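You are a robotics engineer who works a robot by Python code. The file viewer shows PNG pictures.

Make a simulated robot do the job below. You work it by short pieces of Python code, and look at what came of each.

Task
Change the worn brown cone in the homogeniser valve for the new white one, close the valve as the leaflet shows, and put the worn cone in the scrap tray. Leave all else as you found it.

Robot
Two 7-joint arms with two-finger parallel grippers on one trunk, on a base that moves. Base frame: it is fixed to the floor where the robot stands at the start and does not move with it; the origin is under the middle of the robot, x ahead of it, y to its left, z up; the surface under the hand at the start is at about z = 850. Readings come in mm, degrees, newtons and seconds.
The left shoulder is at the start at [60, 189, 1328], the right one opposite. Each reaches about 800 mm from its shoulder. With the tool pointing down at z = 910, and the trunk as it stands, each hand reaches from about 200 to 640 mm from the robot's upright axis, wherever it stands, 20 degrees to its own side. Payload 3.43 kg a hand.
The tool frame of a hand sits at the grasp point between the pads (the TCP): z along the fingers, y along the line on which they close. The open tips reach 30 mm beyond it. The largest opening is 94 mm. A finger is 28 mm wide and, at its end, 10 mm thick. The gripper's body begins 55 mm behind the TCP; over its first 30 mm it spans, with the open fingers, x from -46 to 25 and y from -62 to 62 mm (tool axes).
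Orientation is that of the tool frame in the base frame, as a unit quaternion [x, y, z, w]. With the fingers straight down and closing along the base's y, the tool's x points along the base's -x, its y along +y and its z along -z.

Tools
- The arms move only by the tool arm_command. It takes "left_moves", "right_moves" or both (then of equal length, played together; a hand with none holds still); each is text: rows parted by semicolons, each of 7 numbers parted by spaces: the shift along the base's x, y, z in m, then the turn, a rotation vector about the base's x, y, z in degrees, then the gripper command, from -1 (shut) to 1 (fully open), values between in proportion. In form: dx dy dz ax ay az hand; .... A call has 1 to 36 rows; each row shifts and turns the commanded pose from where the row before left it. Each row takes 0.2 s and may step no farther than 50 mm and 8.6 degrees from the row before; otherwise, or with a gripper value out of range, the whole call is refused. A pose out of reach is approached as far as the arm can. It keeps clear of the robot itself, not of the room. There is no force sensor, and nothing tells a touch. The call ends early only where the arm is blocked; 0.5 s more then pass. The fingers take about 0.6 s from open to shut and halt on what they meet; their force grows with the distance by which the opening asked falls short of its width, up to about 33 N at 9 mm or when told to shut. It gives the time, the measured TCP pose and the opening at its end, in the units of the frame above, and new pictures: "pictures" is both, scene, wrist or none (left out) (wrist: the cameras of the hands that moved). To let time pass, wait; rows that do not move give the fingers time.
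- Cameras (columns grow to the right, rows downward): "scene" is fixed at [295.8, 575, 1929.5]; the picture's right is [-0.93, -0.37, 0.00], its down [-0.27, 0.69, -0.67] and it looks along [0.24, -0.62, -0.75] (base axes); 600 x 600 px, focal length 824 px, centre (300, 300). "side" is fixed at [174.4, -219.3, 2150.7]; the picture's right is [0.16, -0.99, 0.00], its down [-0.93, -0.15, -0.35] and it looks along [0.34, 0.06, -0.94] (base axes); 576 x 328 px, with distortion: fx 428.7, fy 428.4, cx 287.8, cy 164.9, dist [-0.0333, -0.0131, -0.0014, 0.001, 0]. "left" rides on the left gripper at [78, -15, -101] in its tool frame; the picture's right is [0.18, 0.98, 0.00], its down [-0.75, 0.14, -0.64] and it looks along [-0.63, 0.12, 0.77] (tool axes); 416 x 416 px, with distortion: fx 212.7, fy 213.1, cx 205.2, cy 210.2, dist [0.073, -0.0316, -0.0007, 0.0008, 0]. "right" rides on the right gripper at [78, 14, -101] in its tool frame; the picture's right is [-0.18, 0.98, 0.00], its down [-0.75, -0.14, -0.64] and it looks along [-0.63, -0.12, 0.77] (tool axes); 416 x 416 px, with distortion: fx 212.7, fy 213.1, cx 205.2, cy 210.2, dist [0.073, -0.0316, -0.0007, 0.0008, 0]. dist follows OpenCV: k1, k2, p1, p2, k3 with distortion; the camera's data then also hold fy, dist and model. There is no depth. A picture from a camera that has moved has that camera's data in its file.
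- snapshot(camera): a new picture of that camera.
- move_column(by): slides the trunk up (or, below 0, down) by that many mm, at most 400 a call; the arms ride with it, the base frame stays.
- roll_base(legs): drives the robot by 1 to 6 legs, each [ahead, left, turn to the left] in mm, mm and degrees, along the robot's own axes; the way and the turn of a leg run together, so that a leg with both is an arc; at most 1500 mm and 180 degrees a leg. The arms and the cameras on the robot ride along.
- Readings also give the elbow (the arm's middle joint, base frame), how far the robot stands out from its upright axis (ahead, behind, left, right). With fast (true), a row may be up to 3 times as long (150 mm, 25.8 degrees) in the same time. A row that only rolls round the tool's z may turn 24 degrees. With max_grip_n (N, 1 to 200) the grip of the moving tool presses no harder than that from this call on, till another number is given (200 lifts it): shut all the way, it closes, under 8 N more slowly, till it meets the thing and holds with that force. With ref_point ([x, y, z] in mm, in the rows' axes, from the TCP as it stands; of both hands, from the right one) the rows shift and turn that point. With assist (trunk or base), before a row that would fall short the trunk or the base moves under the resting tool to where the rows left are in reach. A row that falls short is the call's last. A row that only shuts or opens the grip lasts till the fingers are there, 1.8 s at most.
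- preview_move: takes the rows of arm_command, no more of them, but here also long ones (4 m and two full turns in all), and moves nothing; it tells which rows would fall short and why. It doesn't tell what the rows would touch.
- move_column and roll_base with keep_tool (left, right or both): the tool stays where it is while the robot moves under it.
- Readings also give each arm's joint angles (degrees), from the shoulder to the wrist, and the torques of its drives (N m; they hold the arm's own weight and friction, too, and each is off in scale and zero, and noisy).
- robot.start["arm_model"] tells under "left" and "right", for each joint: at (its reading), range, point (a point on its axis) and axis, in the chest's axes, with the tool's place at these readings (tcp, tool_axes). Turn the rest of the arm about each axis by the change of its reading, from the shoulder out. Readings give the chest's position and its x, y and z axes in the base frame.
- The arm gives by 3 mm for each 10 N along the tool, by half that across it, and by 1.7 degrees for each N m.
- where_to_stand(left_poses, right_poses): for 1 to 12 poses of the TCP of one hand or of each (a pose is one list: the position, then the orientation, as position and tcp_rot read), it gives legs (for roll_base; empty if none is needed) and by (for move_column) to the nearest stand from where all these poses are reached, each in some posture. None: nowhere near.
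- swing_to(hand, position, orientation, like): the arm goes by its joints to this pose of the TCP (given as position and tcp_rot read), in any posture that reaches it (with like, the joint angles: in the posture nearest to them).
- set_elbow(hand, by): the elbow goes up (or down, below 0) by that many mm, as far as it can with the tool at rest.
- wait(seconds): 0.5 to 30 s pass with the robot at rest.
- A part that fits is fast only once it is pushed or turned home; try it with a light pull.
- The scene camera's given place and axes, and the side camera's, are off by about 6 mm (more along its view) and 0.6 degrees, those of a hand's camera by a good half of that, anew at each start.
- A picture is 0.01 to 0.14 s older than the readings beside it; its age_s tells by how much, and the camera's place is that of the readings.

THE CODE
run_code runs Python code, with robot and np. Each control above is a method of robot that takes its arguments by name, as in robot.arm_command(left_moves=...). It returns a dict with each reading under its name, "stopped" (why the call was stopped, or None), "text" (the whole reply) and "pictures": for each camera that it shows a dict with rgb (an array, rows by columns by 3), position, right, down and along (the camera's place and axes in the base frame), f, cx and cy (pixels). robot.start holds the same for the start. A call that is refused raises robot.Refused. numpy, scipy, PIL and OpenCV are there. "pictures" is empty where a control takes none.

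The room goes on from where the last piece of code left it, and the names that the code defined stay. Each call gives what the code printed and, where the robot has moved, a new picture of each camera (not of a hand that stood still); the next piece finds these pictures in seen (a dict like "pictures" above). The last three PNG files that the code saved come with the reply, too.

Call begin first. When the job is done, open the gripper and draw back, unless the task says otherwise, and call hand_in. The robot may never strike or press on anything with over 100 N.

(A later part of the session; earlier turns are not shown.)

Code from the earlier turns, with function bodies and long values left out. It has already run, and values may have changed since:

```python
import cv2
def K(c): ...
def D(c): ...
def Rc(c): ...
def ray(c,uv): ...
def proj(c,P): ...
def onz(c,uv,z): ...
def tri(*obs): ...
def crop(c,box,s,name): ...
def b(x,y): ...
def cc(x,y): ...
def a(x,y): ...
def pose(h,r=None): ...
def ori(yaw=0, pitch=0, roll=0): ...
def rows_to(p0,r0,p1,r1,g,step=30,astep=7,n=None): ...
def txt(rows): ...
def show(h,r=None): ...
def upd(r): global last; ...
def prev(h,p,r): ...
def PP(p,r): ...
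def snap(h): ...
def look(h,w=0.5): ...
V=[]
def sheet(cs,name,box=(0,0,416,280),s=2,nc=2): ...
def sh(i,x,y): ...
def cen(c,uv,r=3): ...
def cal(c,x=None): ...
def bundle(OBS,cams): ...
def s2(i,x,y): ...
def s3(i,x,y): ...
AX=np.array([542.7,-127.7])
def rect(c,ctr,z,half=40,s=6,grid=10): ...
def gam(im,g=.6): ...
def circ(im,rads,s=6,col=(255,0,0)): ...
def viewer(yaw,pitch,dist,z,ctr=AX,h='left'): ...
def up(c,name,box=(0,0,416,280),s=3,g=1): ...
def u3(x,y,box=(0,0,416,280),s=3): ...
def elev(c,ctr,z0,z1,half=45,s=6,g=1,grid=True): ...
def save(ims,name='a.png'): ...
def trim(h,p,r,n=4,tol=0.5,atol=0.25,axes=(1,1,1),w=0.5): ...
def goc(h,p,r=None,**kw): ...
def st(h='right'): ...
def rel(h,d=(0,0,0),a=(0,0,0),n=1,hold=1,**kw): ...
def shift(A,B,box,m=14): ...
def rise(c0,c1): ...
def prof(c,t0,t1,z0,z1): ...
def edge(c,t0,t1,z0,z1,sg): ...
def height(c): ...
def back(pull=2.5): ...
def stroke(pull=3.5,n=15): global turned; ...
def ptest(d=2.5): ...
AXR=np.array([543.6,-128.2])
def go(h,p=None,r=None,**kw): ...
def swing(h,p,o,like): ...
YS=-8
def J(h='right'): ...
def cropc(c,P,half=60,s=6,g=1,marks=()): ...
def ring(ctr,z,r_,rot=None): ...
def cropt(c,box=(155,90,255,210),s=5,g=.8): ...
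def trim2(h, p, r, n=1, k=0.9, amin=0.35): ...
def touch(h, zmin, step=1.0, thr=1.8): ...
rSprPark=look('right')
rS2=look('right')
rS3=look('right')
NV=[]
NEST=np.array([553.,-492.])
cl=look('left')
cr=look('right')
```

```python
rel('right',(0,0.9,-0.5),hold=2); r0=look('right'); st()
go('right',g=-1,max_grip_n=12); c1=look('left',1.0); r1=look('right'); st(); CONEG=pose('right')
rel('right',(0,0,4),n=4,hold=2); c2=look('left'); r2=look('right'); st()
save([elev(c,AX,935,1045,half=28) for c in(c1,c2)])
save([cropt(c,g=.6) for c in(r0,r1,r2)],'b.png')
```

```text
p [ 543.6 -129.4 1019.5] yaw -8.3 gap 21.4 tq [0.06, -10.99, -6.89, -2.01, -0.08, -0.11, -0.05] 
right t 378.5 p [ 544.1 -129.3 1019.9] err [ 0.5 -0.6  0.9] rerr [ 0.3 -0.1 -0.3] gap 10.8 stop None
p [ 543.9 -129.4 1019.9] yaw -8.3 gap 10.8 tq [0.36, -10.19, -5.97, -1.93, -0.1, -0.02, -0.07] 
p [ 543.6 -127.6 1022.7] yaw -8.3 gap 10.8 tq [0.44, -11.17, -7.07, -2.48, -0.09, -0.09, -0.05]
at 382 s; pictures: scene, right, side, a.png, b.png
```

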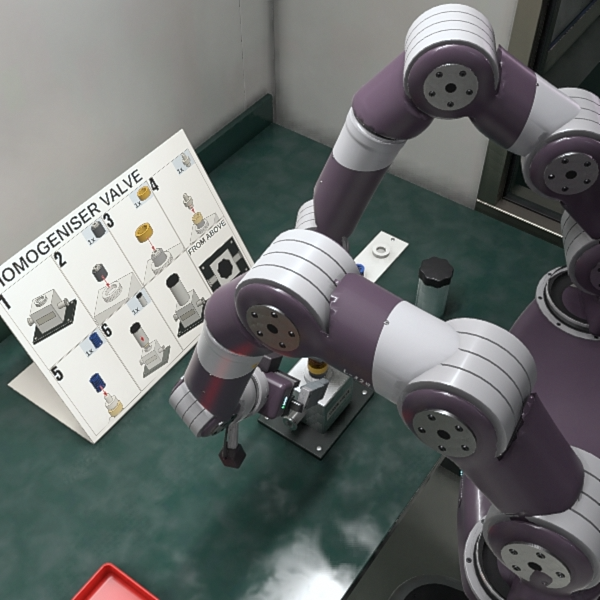

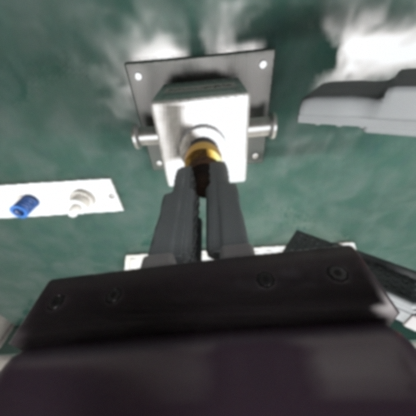

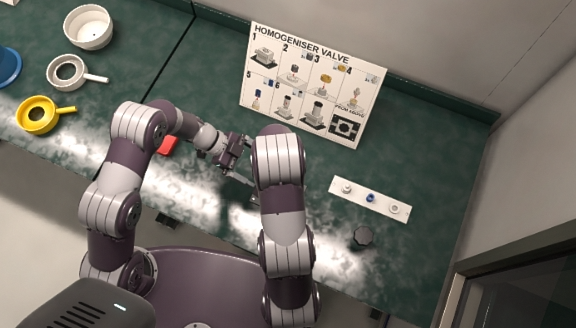

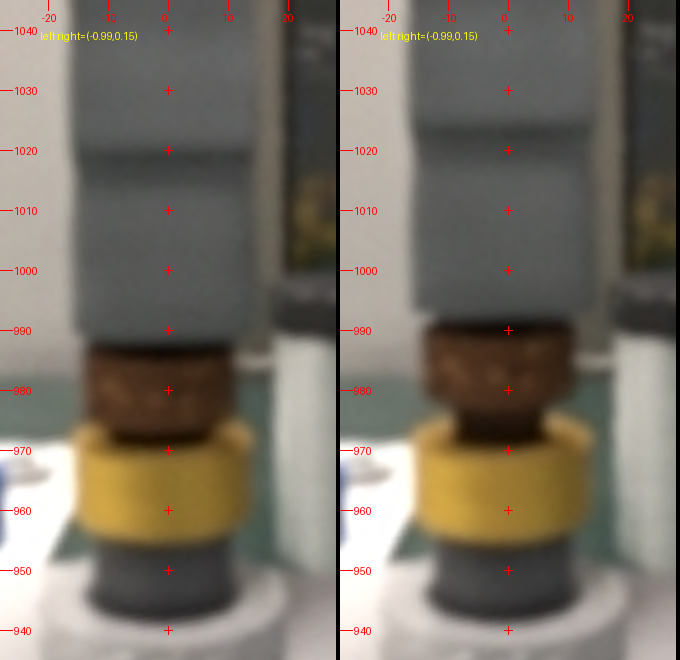

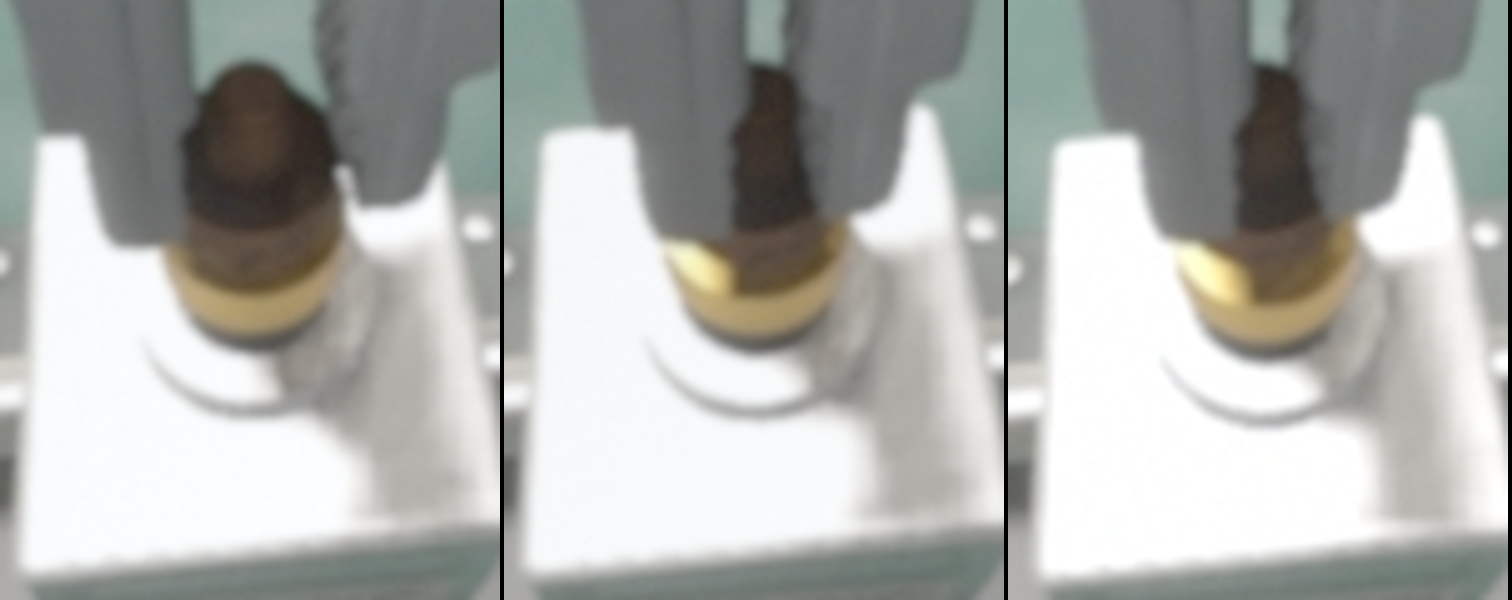

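```python
rConeOn=r1; lConeOn=c1
rel('right',(0,0,6),n=5,hold=2); c3=look('left'); r3=look('right'); st()
rel('right',(0,0,8),n=4,hold=2); c4=look('left'); r4=look('right'); st()
rel('right',(0,0,25),n=6,hold=2); c5=look('left'); r5=look('right'); st()
save([elev(c,AX,935,1045,half=28) for c in(c3,c4,c5)])
save([cropt(c,g=.6) for c in(r3,r4,r5)],'b.png')
OLD=dict(l=[c2,c3,c4,c5],r=[r2,r3,r4,r5])
```

```text
p [ 543.6 -128.6 1029.2] yaw -8.3 gap 10.8 tq [0.21, -11.28, -7.23, -2.59, -0.05, -0.07, -0.07] 
p [ 543.3 -130.  1036.3] yaw -8.3 gap 10.8 tq [0.36, -11.19, -7.24, -2.6, -0.04, -0.09, 0.02] 
p [ 544.1 -128.5 1060.9] yaw -8.3 gap 10.8 tq [0.37, -10.98, -6.8, -2.96, 0.01, -0.1, -0.04]
at 390 s; pictures: scene, right, side, a.png, b.png
```

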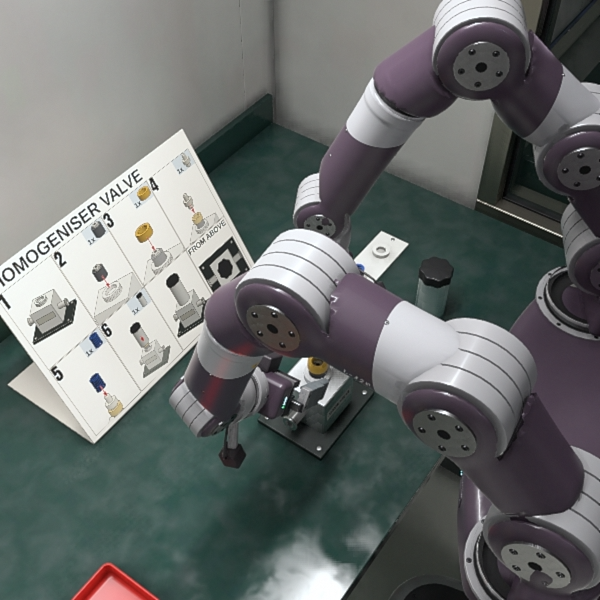

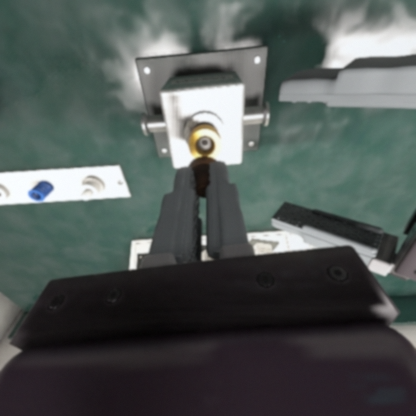

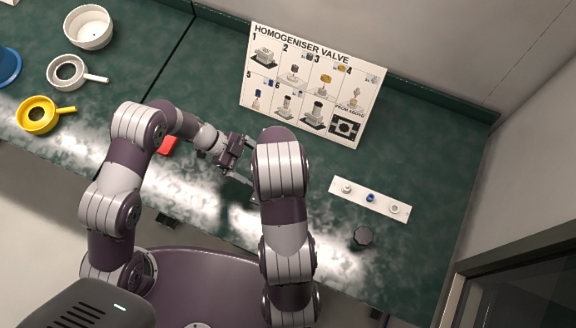

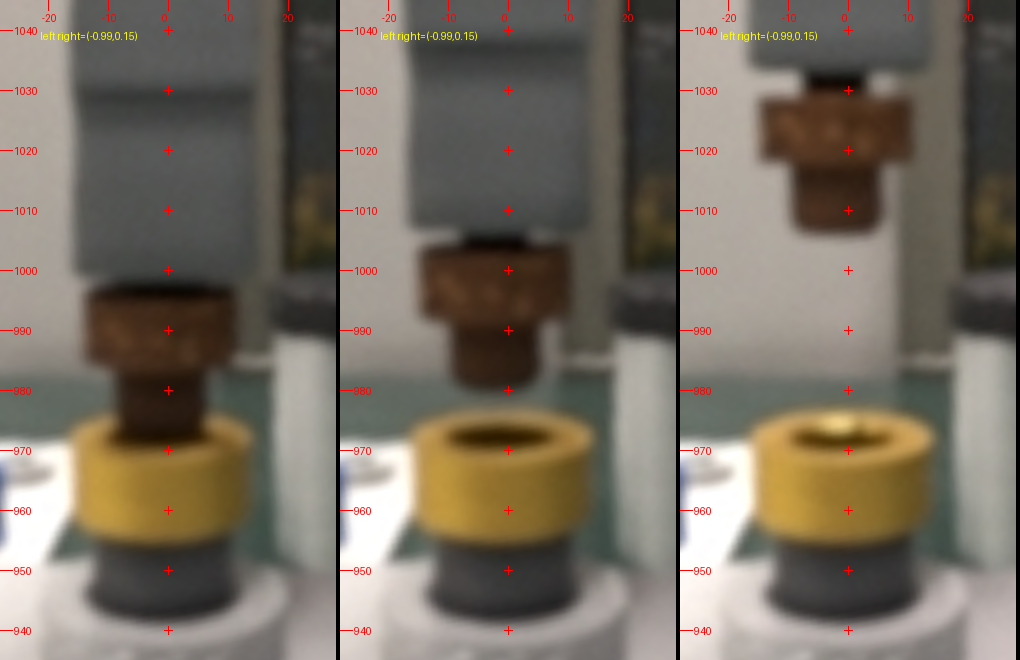

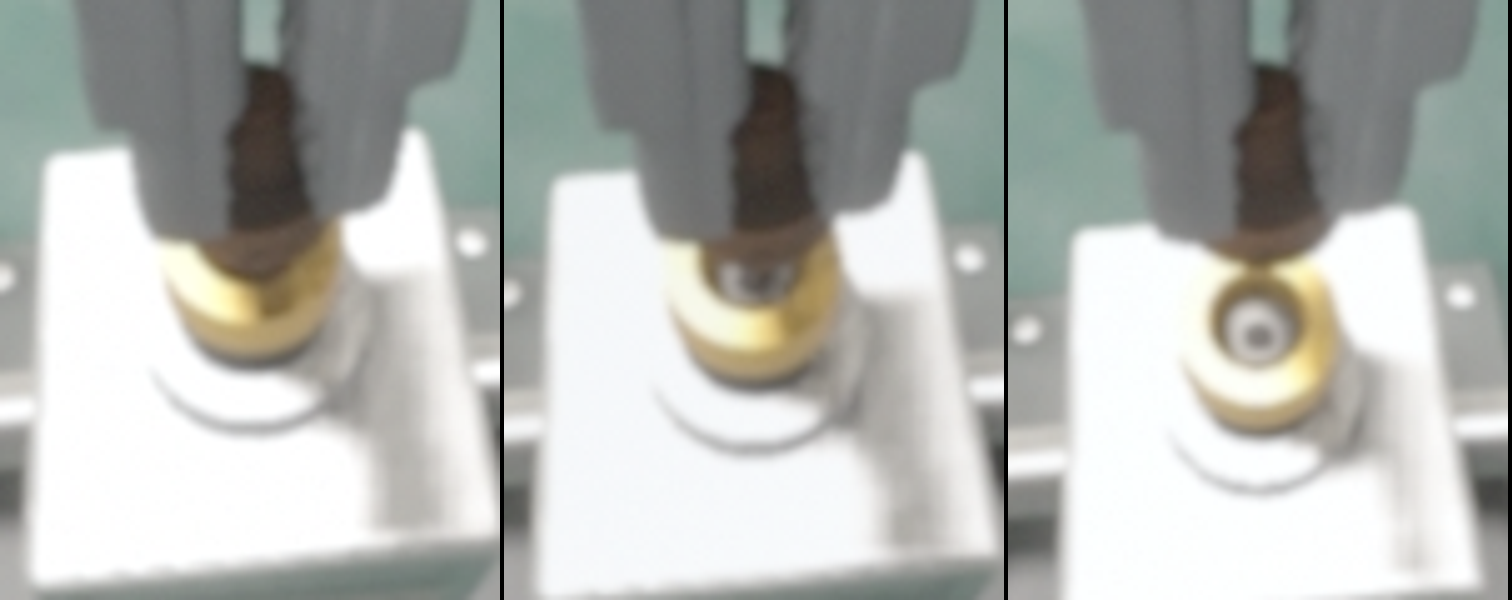

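```python
def trect(c,d,half=22,s=10,rads=(9,15),g=.8):
    # picture rectified on the plane d mm beyond the TCP, square to the tool; up = tool -x, left = tool +y
    n=int(2*half*s); t=(np.arange(n)+.5)/s-half
    A,B=np.meshgrid(t,-t,indexing='ij')
    P=c['tcp']+c['rot'].apply(np.c_[A.ravel(),B.ravel(),np.full(n*n,d)])
    h=c['cam']; cc_=dict(c)
    cc_['position']=c['tcp']+c['rot'].apply(TC[h][0]); cc_['right'],cc_['down'],cc_['along']=c['rot'].apply(TC[h][1])
    uv=proj(cal(cc_),P).reshape(n,n,2).astype(np.float32)
    return circ(gam(cv2.remap(c['rgb'],uv[...,0],uv[...,1],cv2.INTER_CUBIC),g),rads,s)
TC={}
for h in('right','left'):
    cs_=[c for c in V if c['cam']==h]
    TC[h]=(np.mean([c['rot'].inv().apply(c['position']-c['tcp']) for c in cs_],0),np.mean([c['rot'].inv().apply(Rc(c)) for c in cs_],0))
    print(h,TC[h][0],np.std([c['rot'].inv().apply(c['position']-c['tcp']) for c in cs_],0))
rel('right',(0,0,10),n=2)
go('right',[560,-300,1060],step=20); go('right',[*NEST,1000],step=20); go('right',[*NEST,949],step=10); trim2('right',[*NEST,949],ori(YS)); J()
n1=look('right'); st()
save([trect(r5,1061.8-973.5),trect(r4,1037-973.5),trect(n1,949-861.5)])
```

```text
right [  78.5   14.7 -100.5] [1.  0.9 0.9]
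left [  77.8  -13.9 -100.2] [0.8 1.  0.5]
right t 393.4 p [ 559.5 -299.1 1061.4] err [-0.5  0.9  1.4] rerr [ 0.1 -0.2 -0.4] gap 10.8 stop None
right t 396.1 p [ 554.1 -492.7 1000.3] err [ 1.1 -0.7  0.3] rerr [ 0.3 -0.1 -0.4] gap 10.8 stop None
right t 397.8 p [ 554.2 -493.   948.8] err [ 1.2 -1.  -0.2] rerr [ 0.2 -0.2 -0.4] gap 10.8 stop None
right t 398.7 p [ 552.7 -491.6  947.1] err [-0.3  0.4 -1.9] rerr [ 0.2 -0.2  0.3] gap 10.8 stop None
[38.4, 52.6, 11.0, 90.3, 0.7, 26.0, -31.5] [433.7, -395.7, 1381.3] [155.0, -32.2, 1246.3] [ 552.7 -491.6  947.1]
p [ 553.1 -491.4  948.2] yaw -7.7 gap 10.8 tq [0.7, -14.99, -8.32, -2.84, -0.02, 0.02, -0.04]
at 399 s; pictures: scene, right, side, a.png
```

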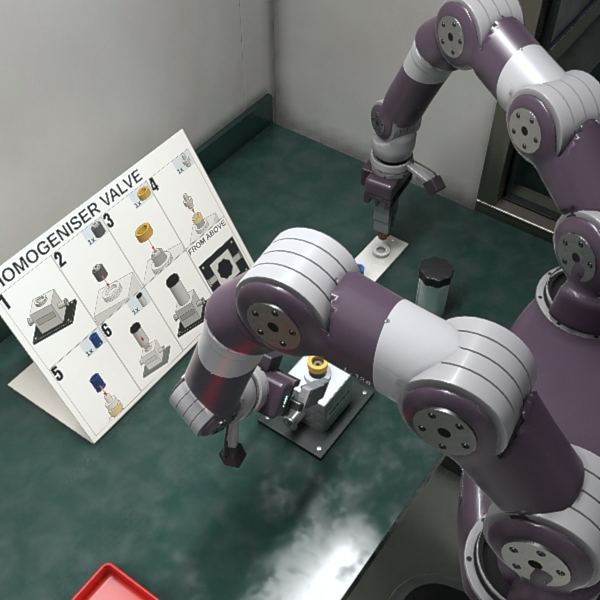

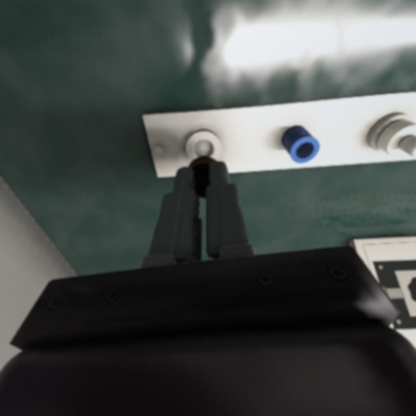

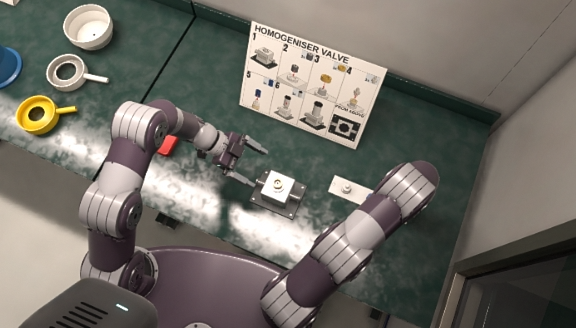

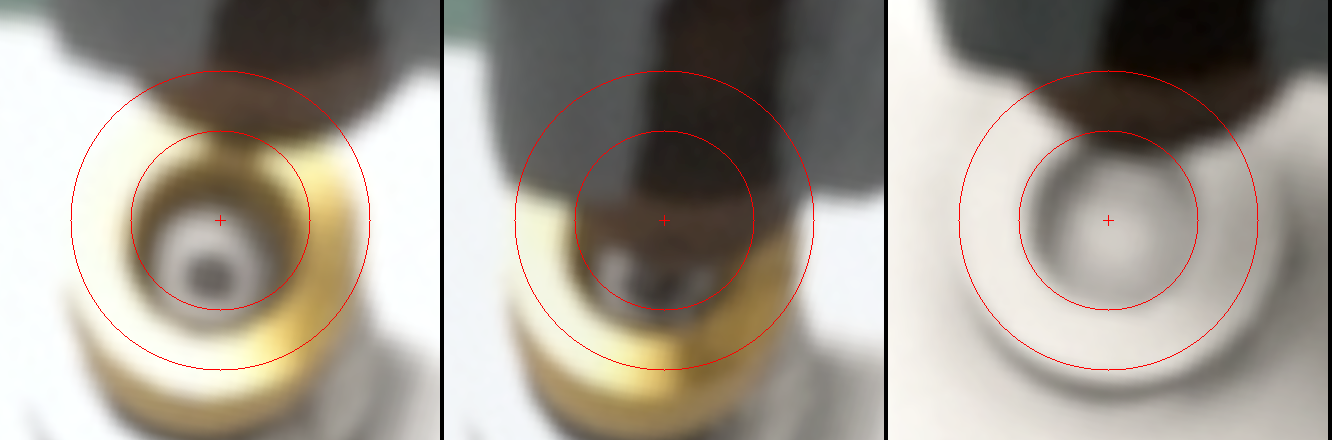

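```python
rel('right',(1.2,-1.6,-24.5),n=8,hold=2); n2=look('right'); st()
save([trect(r4,1037-973.5),trect(n2,924.3-861.5)])
```

```text
p [ 554.3 -493.9  925. ] yaw -7.7 gap 10.8 tq [0.43, -15.15, -8.29, -2.64, -0.07, -0.08, -0.07]
at 402 s; pictures: scene, right, side, a.png
```

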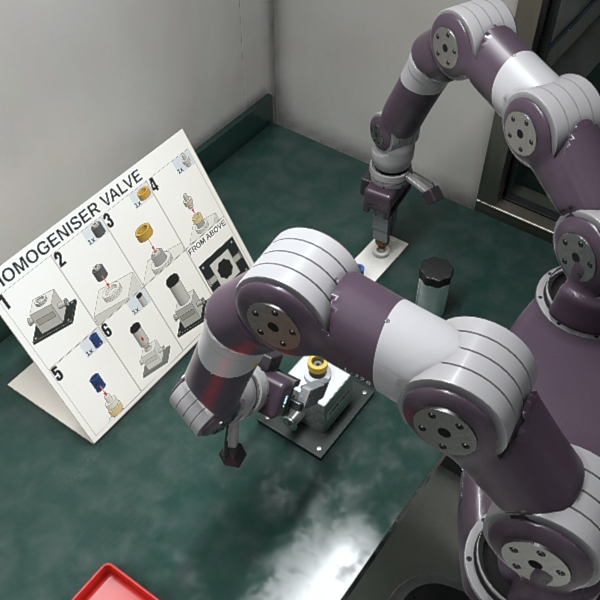

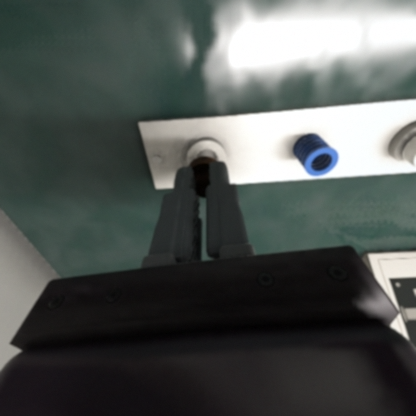

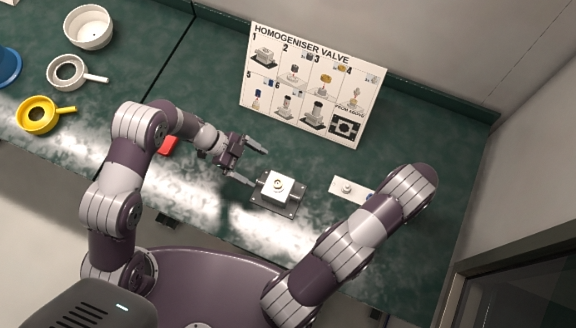

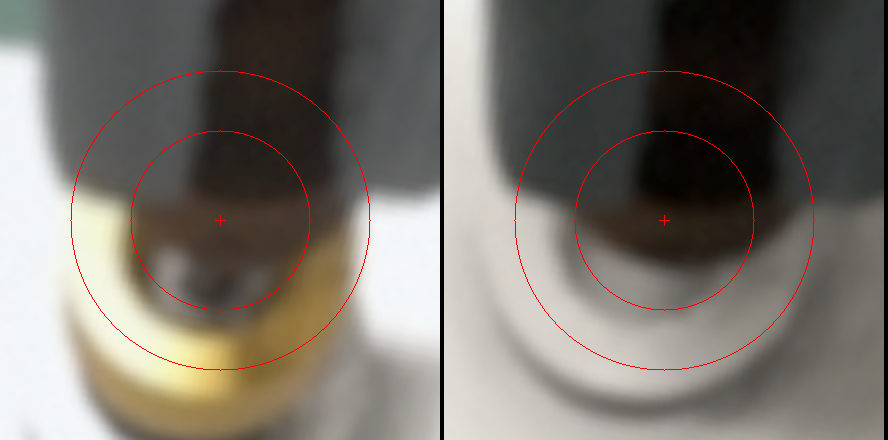

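```python
rel('right',(0,0.9,-5),n=3,hold=2); n3=look('right'); st()
print(touch('right',902)); n4=look('right')
save([trect(n3,919.5-861.5),trect(n4,pose('right')[0][2]-861.5),cropt(n4)])
```

```text
p [ 553.2 -492.4  918. ] yaw -7.7 gap 10.8 tq [0.34, -15.1, -8.56, -3.0, -0.06, -0.09, -0.03] 
cmd 918.5 p [ 552.9 -492.8  917.5] yaw -7.7 gap 10.8 tq [0.24, -15.07, -8.5, -2.74, -0.05, -0.07, -0.06] 
cmd 917.5 p [ 554.  -491.7  915.3] yaw -7.7 gap 10.8 tq [0.0, -14.65, -8.01, -2.7, -0.08, -0.15, -0.04] 
cmd 916.5 p [ 552.8 -492.2  915.1] yaw -7.7 gap 10.8 tq [0.31, -14.96, -8.21, -2.6, -0.06, -0.07, -0.04] 
cmd 915.5 p [ 554.  -492.3  914.4] yaw -7.7 gap 10.8 tq [0.64, -14.66, -8.03, -2.95, -0.01, -0.14, -0.03] 
cmd 914.5 p [ 554.6 -492.8  913.2] yaw -7.7 gap 10.8 tq [0.7, -14.73, -8.26, -3.2, 0.04, -0.23, -0.08] 
cmd 913.5 p [ 554.9 -492.7  912.8] yaw -7.7 gap 10.8 tq [0.39, -15.09, -8.63, -3.09, -0.07, -0.24, -0.04] 
cmd 912.5 p [ 553.3 -494.3  911.6] yaw -7.7 gap 10.8 tq [0.66, -15.56, -8.99, -2.75, -0.04, -0.2, -0.05] 
cmd 911.5 p [ 552.5 -493.4  911.6] yaw -7.7 gap 10.8 tq [-0.02, -14.53, -8.41, -2.77, -0.08, -0.02, 0.0] 
cmd 910.5 p [ 552.5 -493.4  911.6] yaw -7.7 gap 10.8 tq [0.84, -13.91, -7.57, -2.66, -0.07, -0.1, -0.08] 
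True
at 411 s; pictures: scene, right, side, a.png
```

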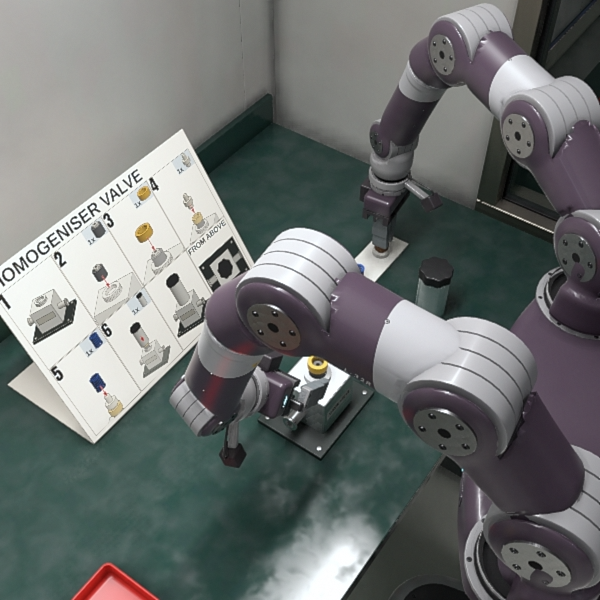

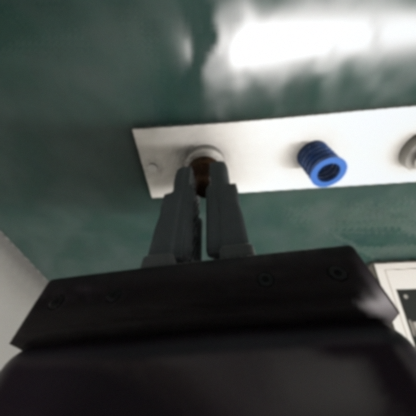

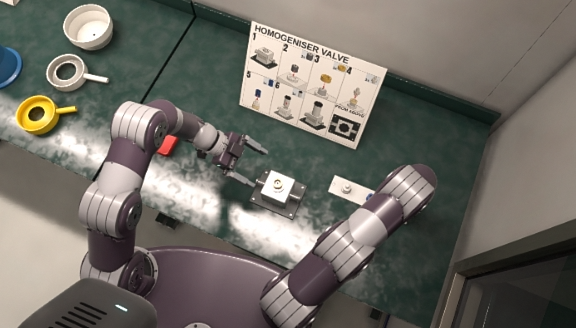

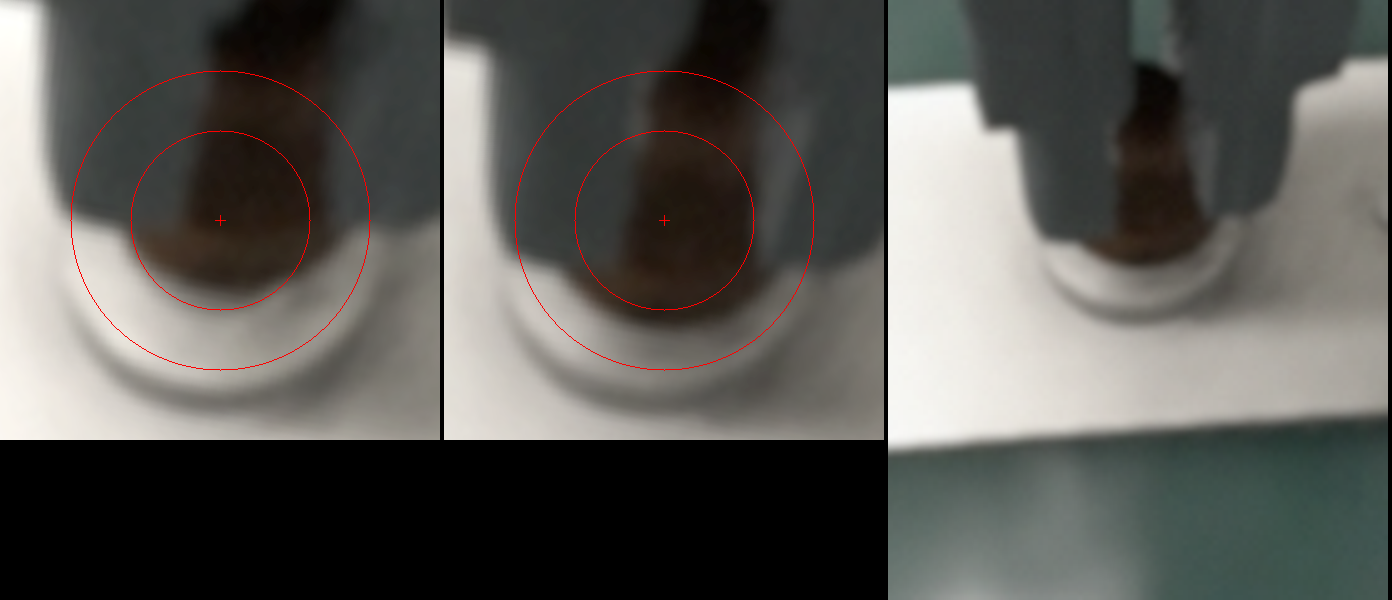

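```python
rel('right',(0,0,0.8),hold=2); OLDP=pose('right')
go('right',g=-0.55); go('right',g=-0.25); ref0=look('right'); st()
rel('right',(0,0,25),n=5,hold=2); ref25=look('right'); st()
rel('right',(0,0,20),n=2)
NEWC=np.array([592.,-337.])
go('right',[*NEWC,956],step=15); go('right',[*NEWC,936],step=8); trim2('right',[*NEWC,936],ori(YS))
m1=look('right'); st()
save([cropt(ref0),cropt(ref25),cropt(m1)])
save([trect(ref25,936-879.5,rads=(5.5,12.5)),trect(m1,936-879.5,rads=(5.5,12.5)),trect(ref25,936-894.5,rads=(5.5,12.5)),trect(m1,936-894.5,rads=(5.5,12.5))],'b.png')
```

```text
right t 411.9 p [ 552.6 -491.6  910.6] err [-1.6  1.1 -0.7] rerr [ 0.2 -0.1  0.3] gap 21.1 stop None
right t 412.5 p [ 551.9 -493.1  911.3] err [-2.3 -0.4  0. ] rerr [ 0.3 -0.1  0.3] gap 34.9 stop None
p [ 552.  -493.1  911.3] yaw -7.7 gap 34.9 tq [0.35, -14.89, -8.18, -2.51, -0.03, -0.07, -0.03] 
p [ 554.  -493.4  936.5] yaw -7.7 gap 34.9 tq [0.38, -14.42, -8.36, -3.04, -0.03, -0.1, -0.03] 
right t 418.3 p [ 590.7 -336.7  956.2] err [-1.3  0.3  0.2] rerr [0.1 0.1 0.3] gap 34.9 stop None
right t 419.4 p [ 590.5 -336.2  937.7] err [-1.5  0.8  1.7] rerr [ 0.3 -0.1  0.2] gap 34.9 stop None
right t 420.3 p [ 591.4 -336.2  934.8] err [-0.6  0.8 -1.2] rerr [ 0.3 -0.   0.2] gap 34.9 stop None
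p [ 591.4 -336.1  935.1] yaw -7.8 gap 34.9 tq [0.66, -13.55, -7.71, -2.14, -0.06, -0.07, -0.03]
at 421 s; pictures: scene, right, side, a.png, b.png
```

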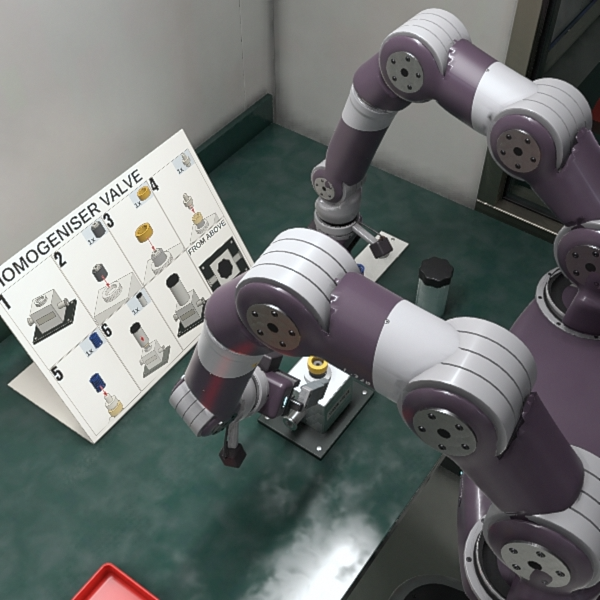

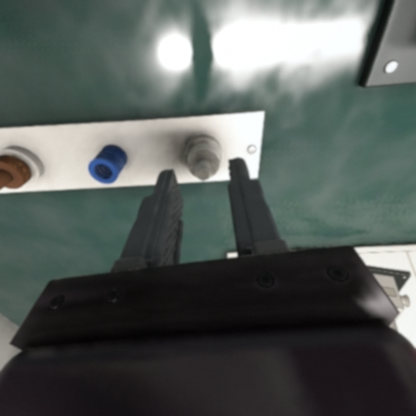

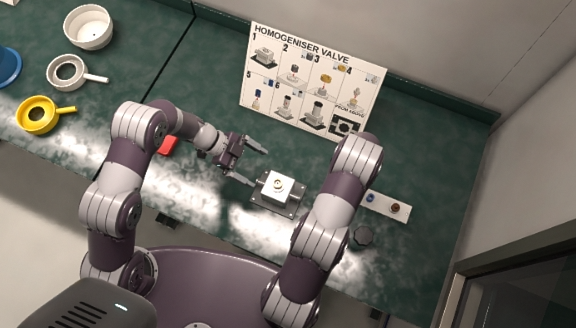

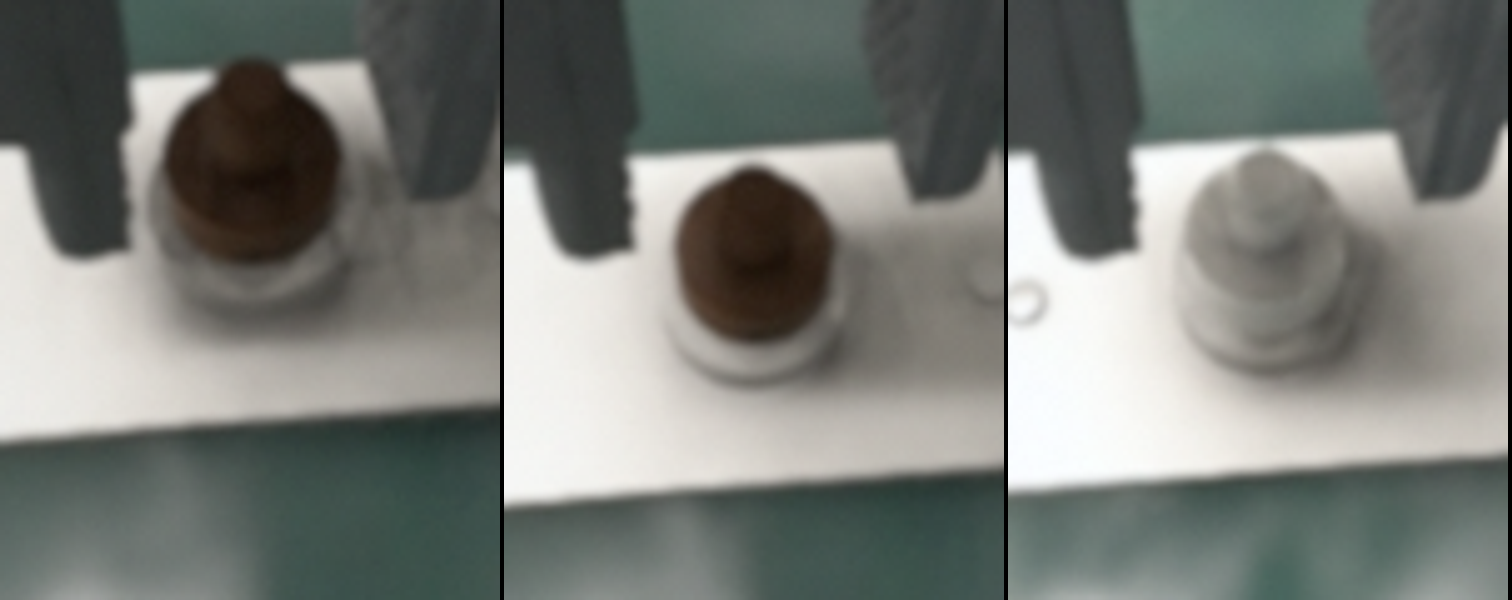

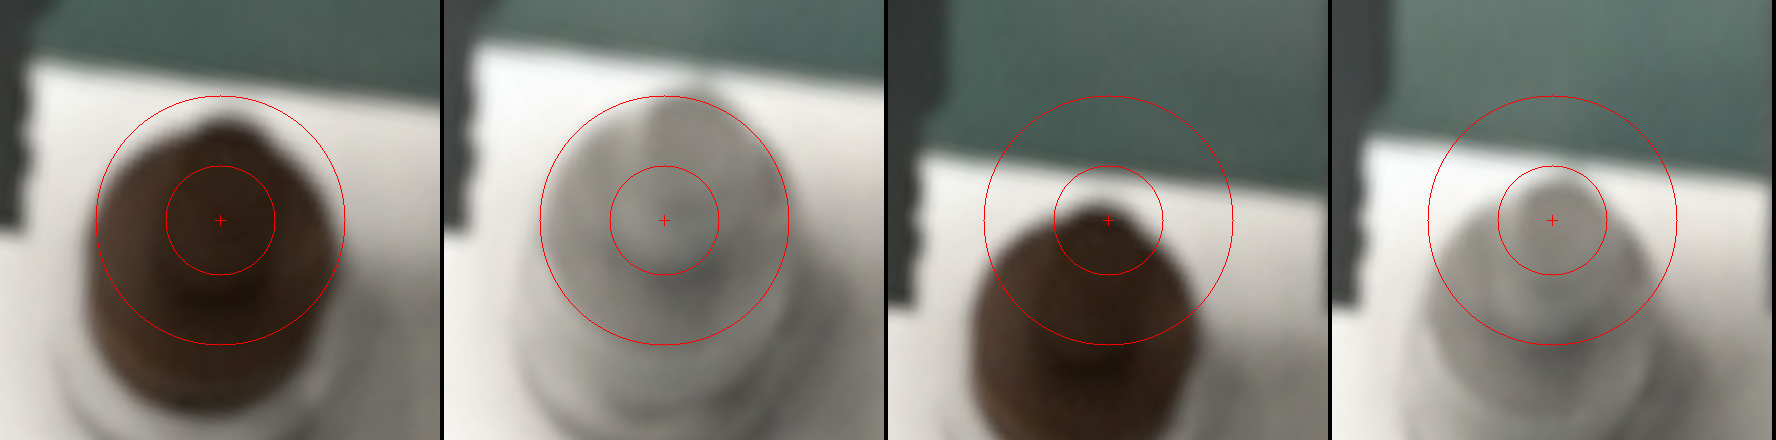

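```python
rel('right',(1.3,-1.4,-23.5),n=8,hold=2); m2=look('right'); st()
save([cropt(ref0),cropt(m2),trect(ref0,31.5,rads=(5.5,12.5)),trect(m2,31.5,rads=(5.5,12.5))])
```

```text
p [ 593.5 -338.   912.9] yaw -7.8 gap 34.9 tq [0.56, -14.14, -7.59, -2.22, 0.01, -0.05, -0.05]
at 423 s; pictures: scene, right, side, a.png
```

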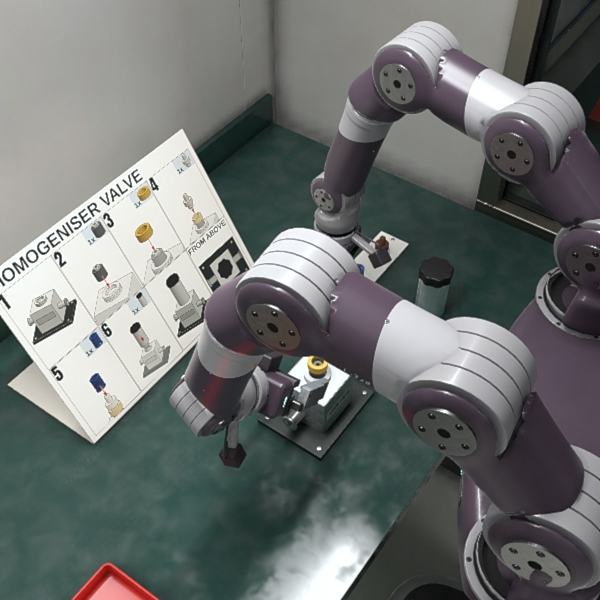

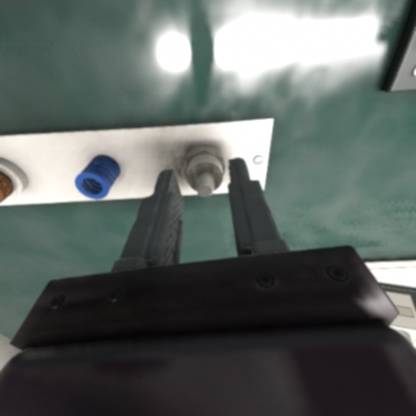

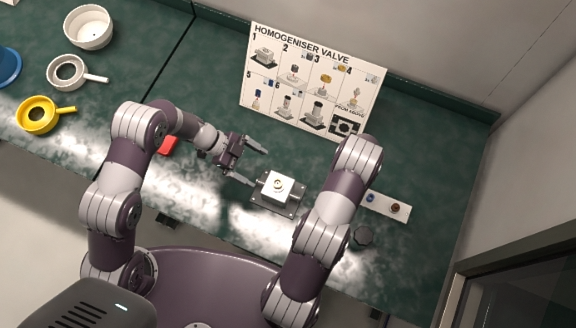

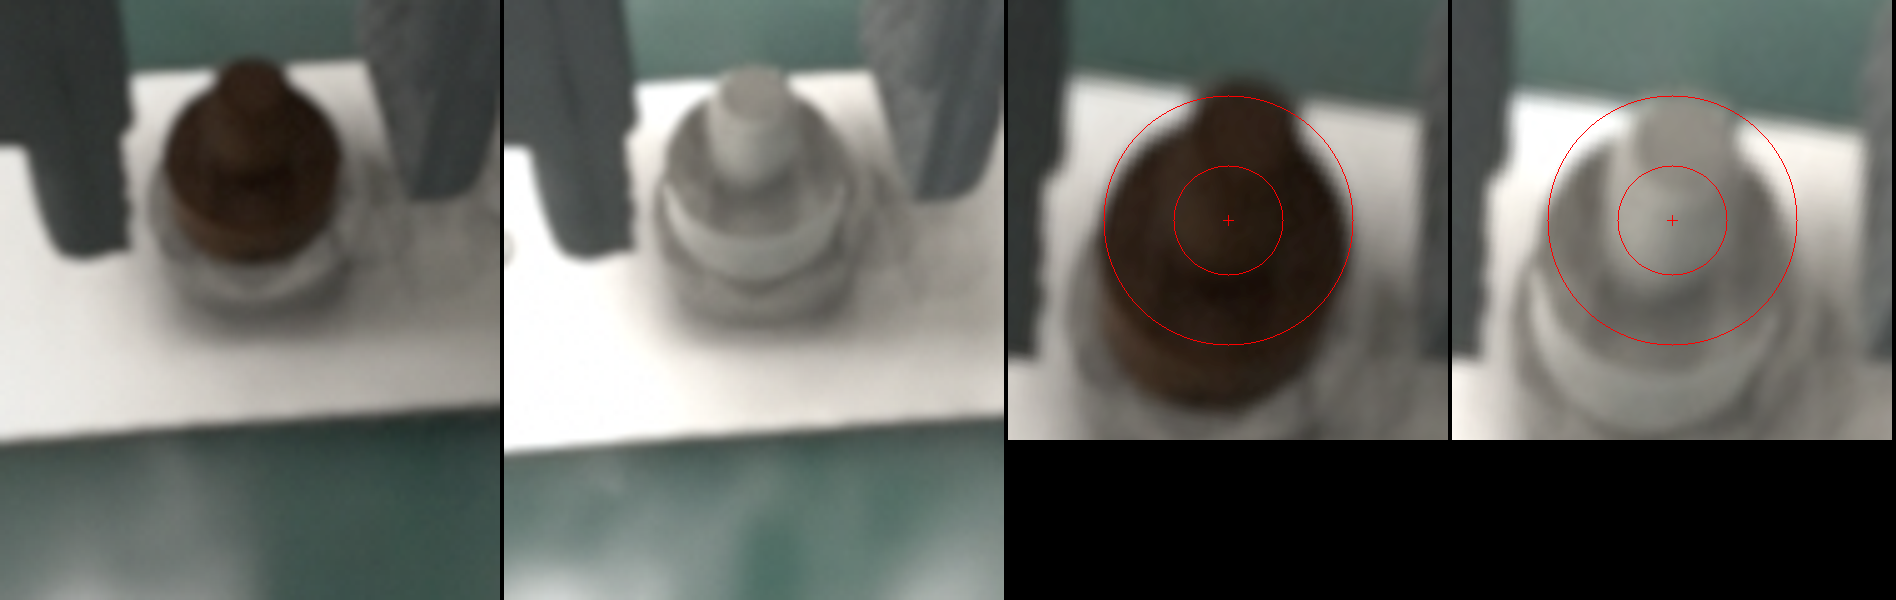

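```python
rel('right',(-0.5,0.2,-1.8),hold=2); go('right',g=-0.55)
go('right',g=-1,max_grip_n=12); m3=look('right',1.0); st()
rel('right',(0,0,10),n=6,hold=2); m4=look('right'); st()
rel('right',(0,0,30),n=5); m5=look('right'); st()
go('right',[585,-320,1060],step=20); go('right',[*AXR,1075],step=15); go('right',[543.5,-129,1061.5],step=6); trim2('right',[543.5,-129,1061.5],ori(YS)); J()
c6=look('left'); r6=look('right'); st()
save([cropt(c) for c in(m3,m4,m5)],'b.png')
save([elev(c,AX,935,1045,half=28) for c in(c5,c6)]+[trect(r5,88.3),trect(r6,88.3)])
```

```text
right t 425.3 p [ 591.  -337.2  909.7] err [-1.8  1.  -1. ] rerr [0.  0.  0.3] gap 21.4 stop None
right t 426.6 p [ 591.3 -336.7  909.5] err [-1.5  1.5 -1.2] rerr [ 0.3 -0.3  0.1] gap 10.8 stop None
p [ 591.2 -336.7  909.5] yaw -7.9 gap 10.8 tq [0.32, -13.83, -7.64, -2.09, -0.08, -0.07, -0.03] 
p [ 592.6 -337.2  918.7] yaw -7.9 gap 10.8 tq [0.16, -13.68, -8.01, -2.33, -0.06, -0.07, -0.06] 
p [ 592.9 -336.8  949.8] yaw -7.9 gap 10.8 tq [0.57, -13.44, -8.11, -2.47, -0.06, -0.03, -0.02] 
right t 433.5 p [ 584.9 -320.8 1057.7] err [-0.1 -0.8 -2.3] rerr [ 0.3 -0.1  0.1] gap 10.8 stop None
right t 436.9 p [ 543.9 -127.1 1074.4] err [ 0.3  1.1 -0.6] rerr [ 0.2 -0.1  0.1] gap 10.8 stop None
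right t 438.0 p [ 543.1 -127.6 1060.5] err [-0.4  1.4 -1. ] rerr [ 0.3 -0.1  0.1] gap 10.8 stop None
right t 438.9 p [ 543.8 -127.7 1059.4] err [ 0.3  1.3 -2.1] rerr [ 0.3 -0.1  0.1] gap 10.8 stop None
[-15.4, 23.0, 16.5, 113.8, 0.4, 26.3, 22.6] [396.1, -170.0, 1491.8] [154.3, -30.8, 1247.1] [ 543.8 -127.7 1059.4]
p [ 543.8 -127.7 1059.4] yaw -7.9 gap 10.8 tq [0.46, -10.5, -7.22, -3.04, -0.04, -0.09, -0.05]
at 440 s; pictures: scene, right, side, b.png, a.png
```

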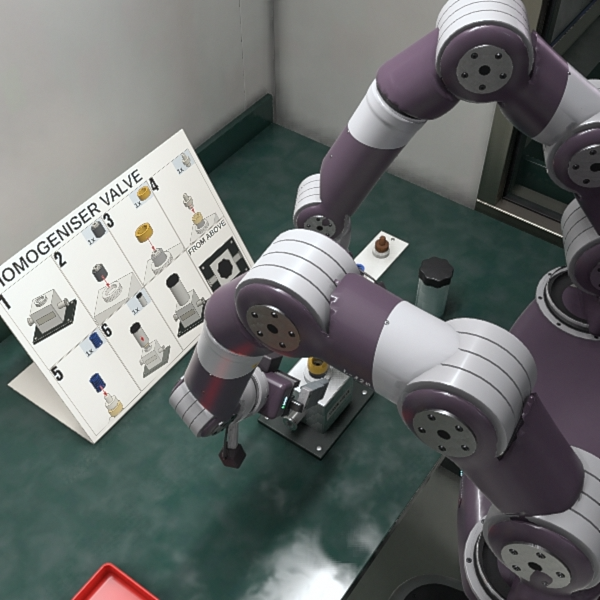

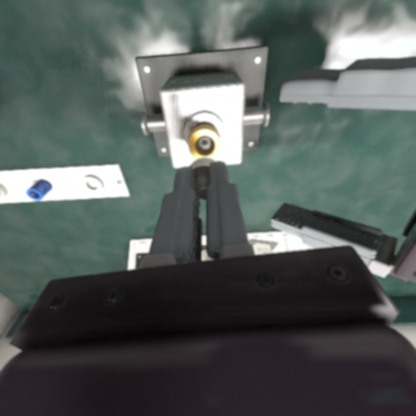

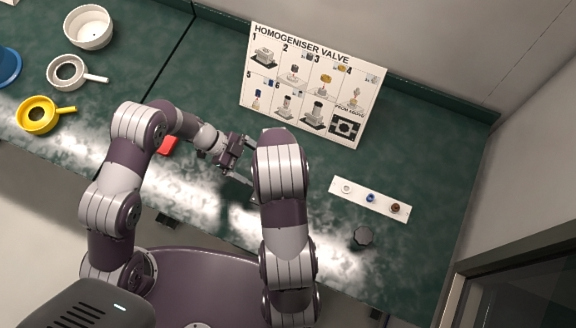

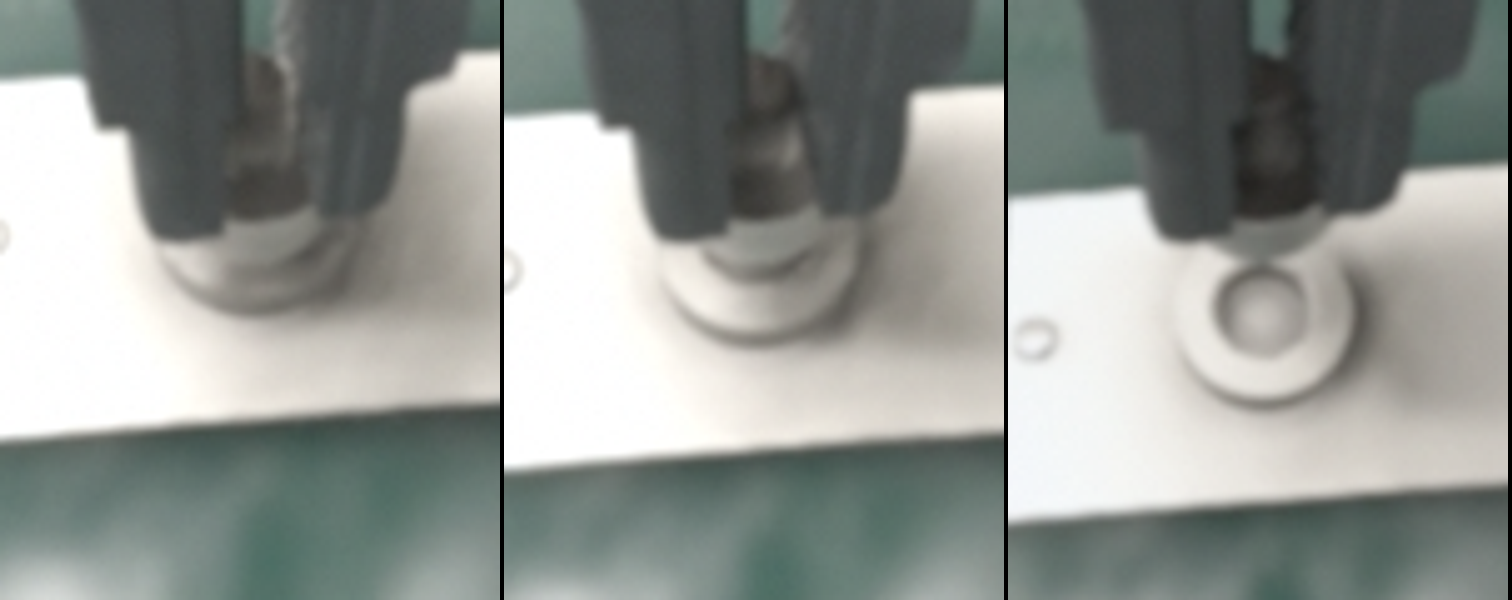

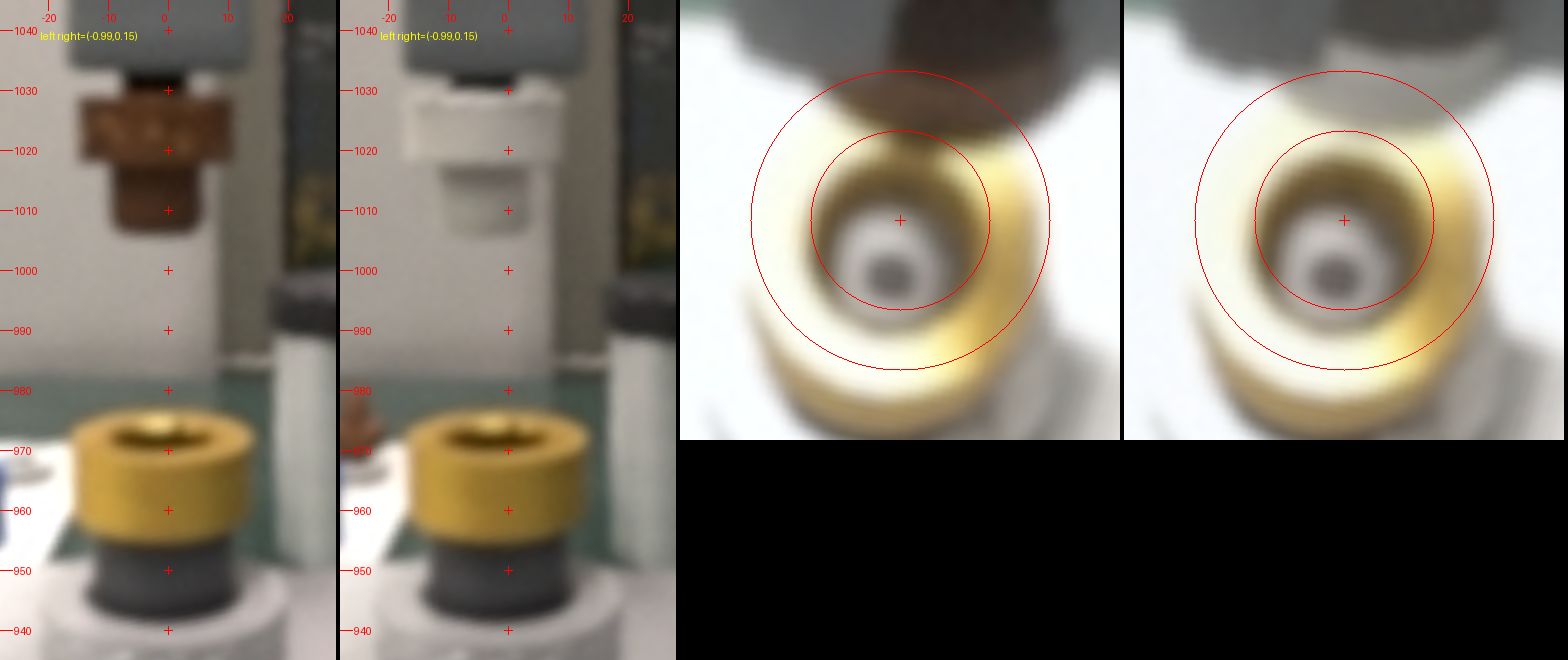

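```python
rel('right',(-1.8,0.2,-28),n=10,hold=2)
c7=look('left'); r7=look('right'); st()
save([elev(c7,AX,950,1015,half=22,s=12),trect(OLD['r'][1],1029.3-973.5),trect(r7,1033.3-973.5)])
```

```text
p [ 542.5 -130.3 1033.4] yaw -7.9 gap 10.8 tq [0.46, -10.83, -7.29, -2.61, -0.03, -0.11, -0.08]
at 444 s; pictures: scene, right, side, a.png
```

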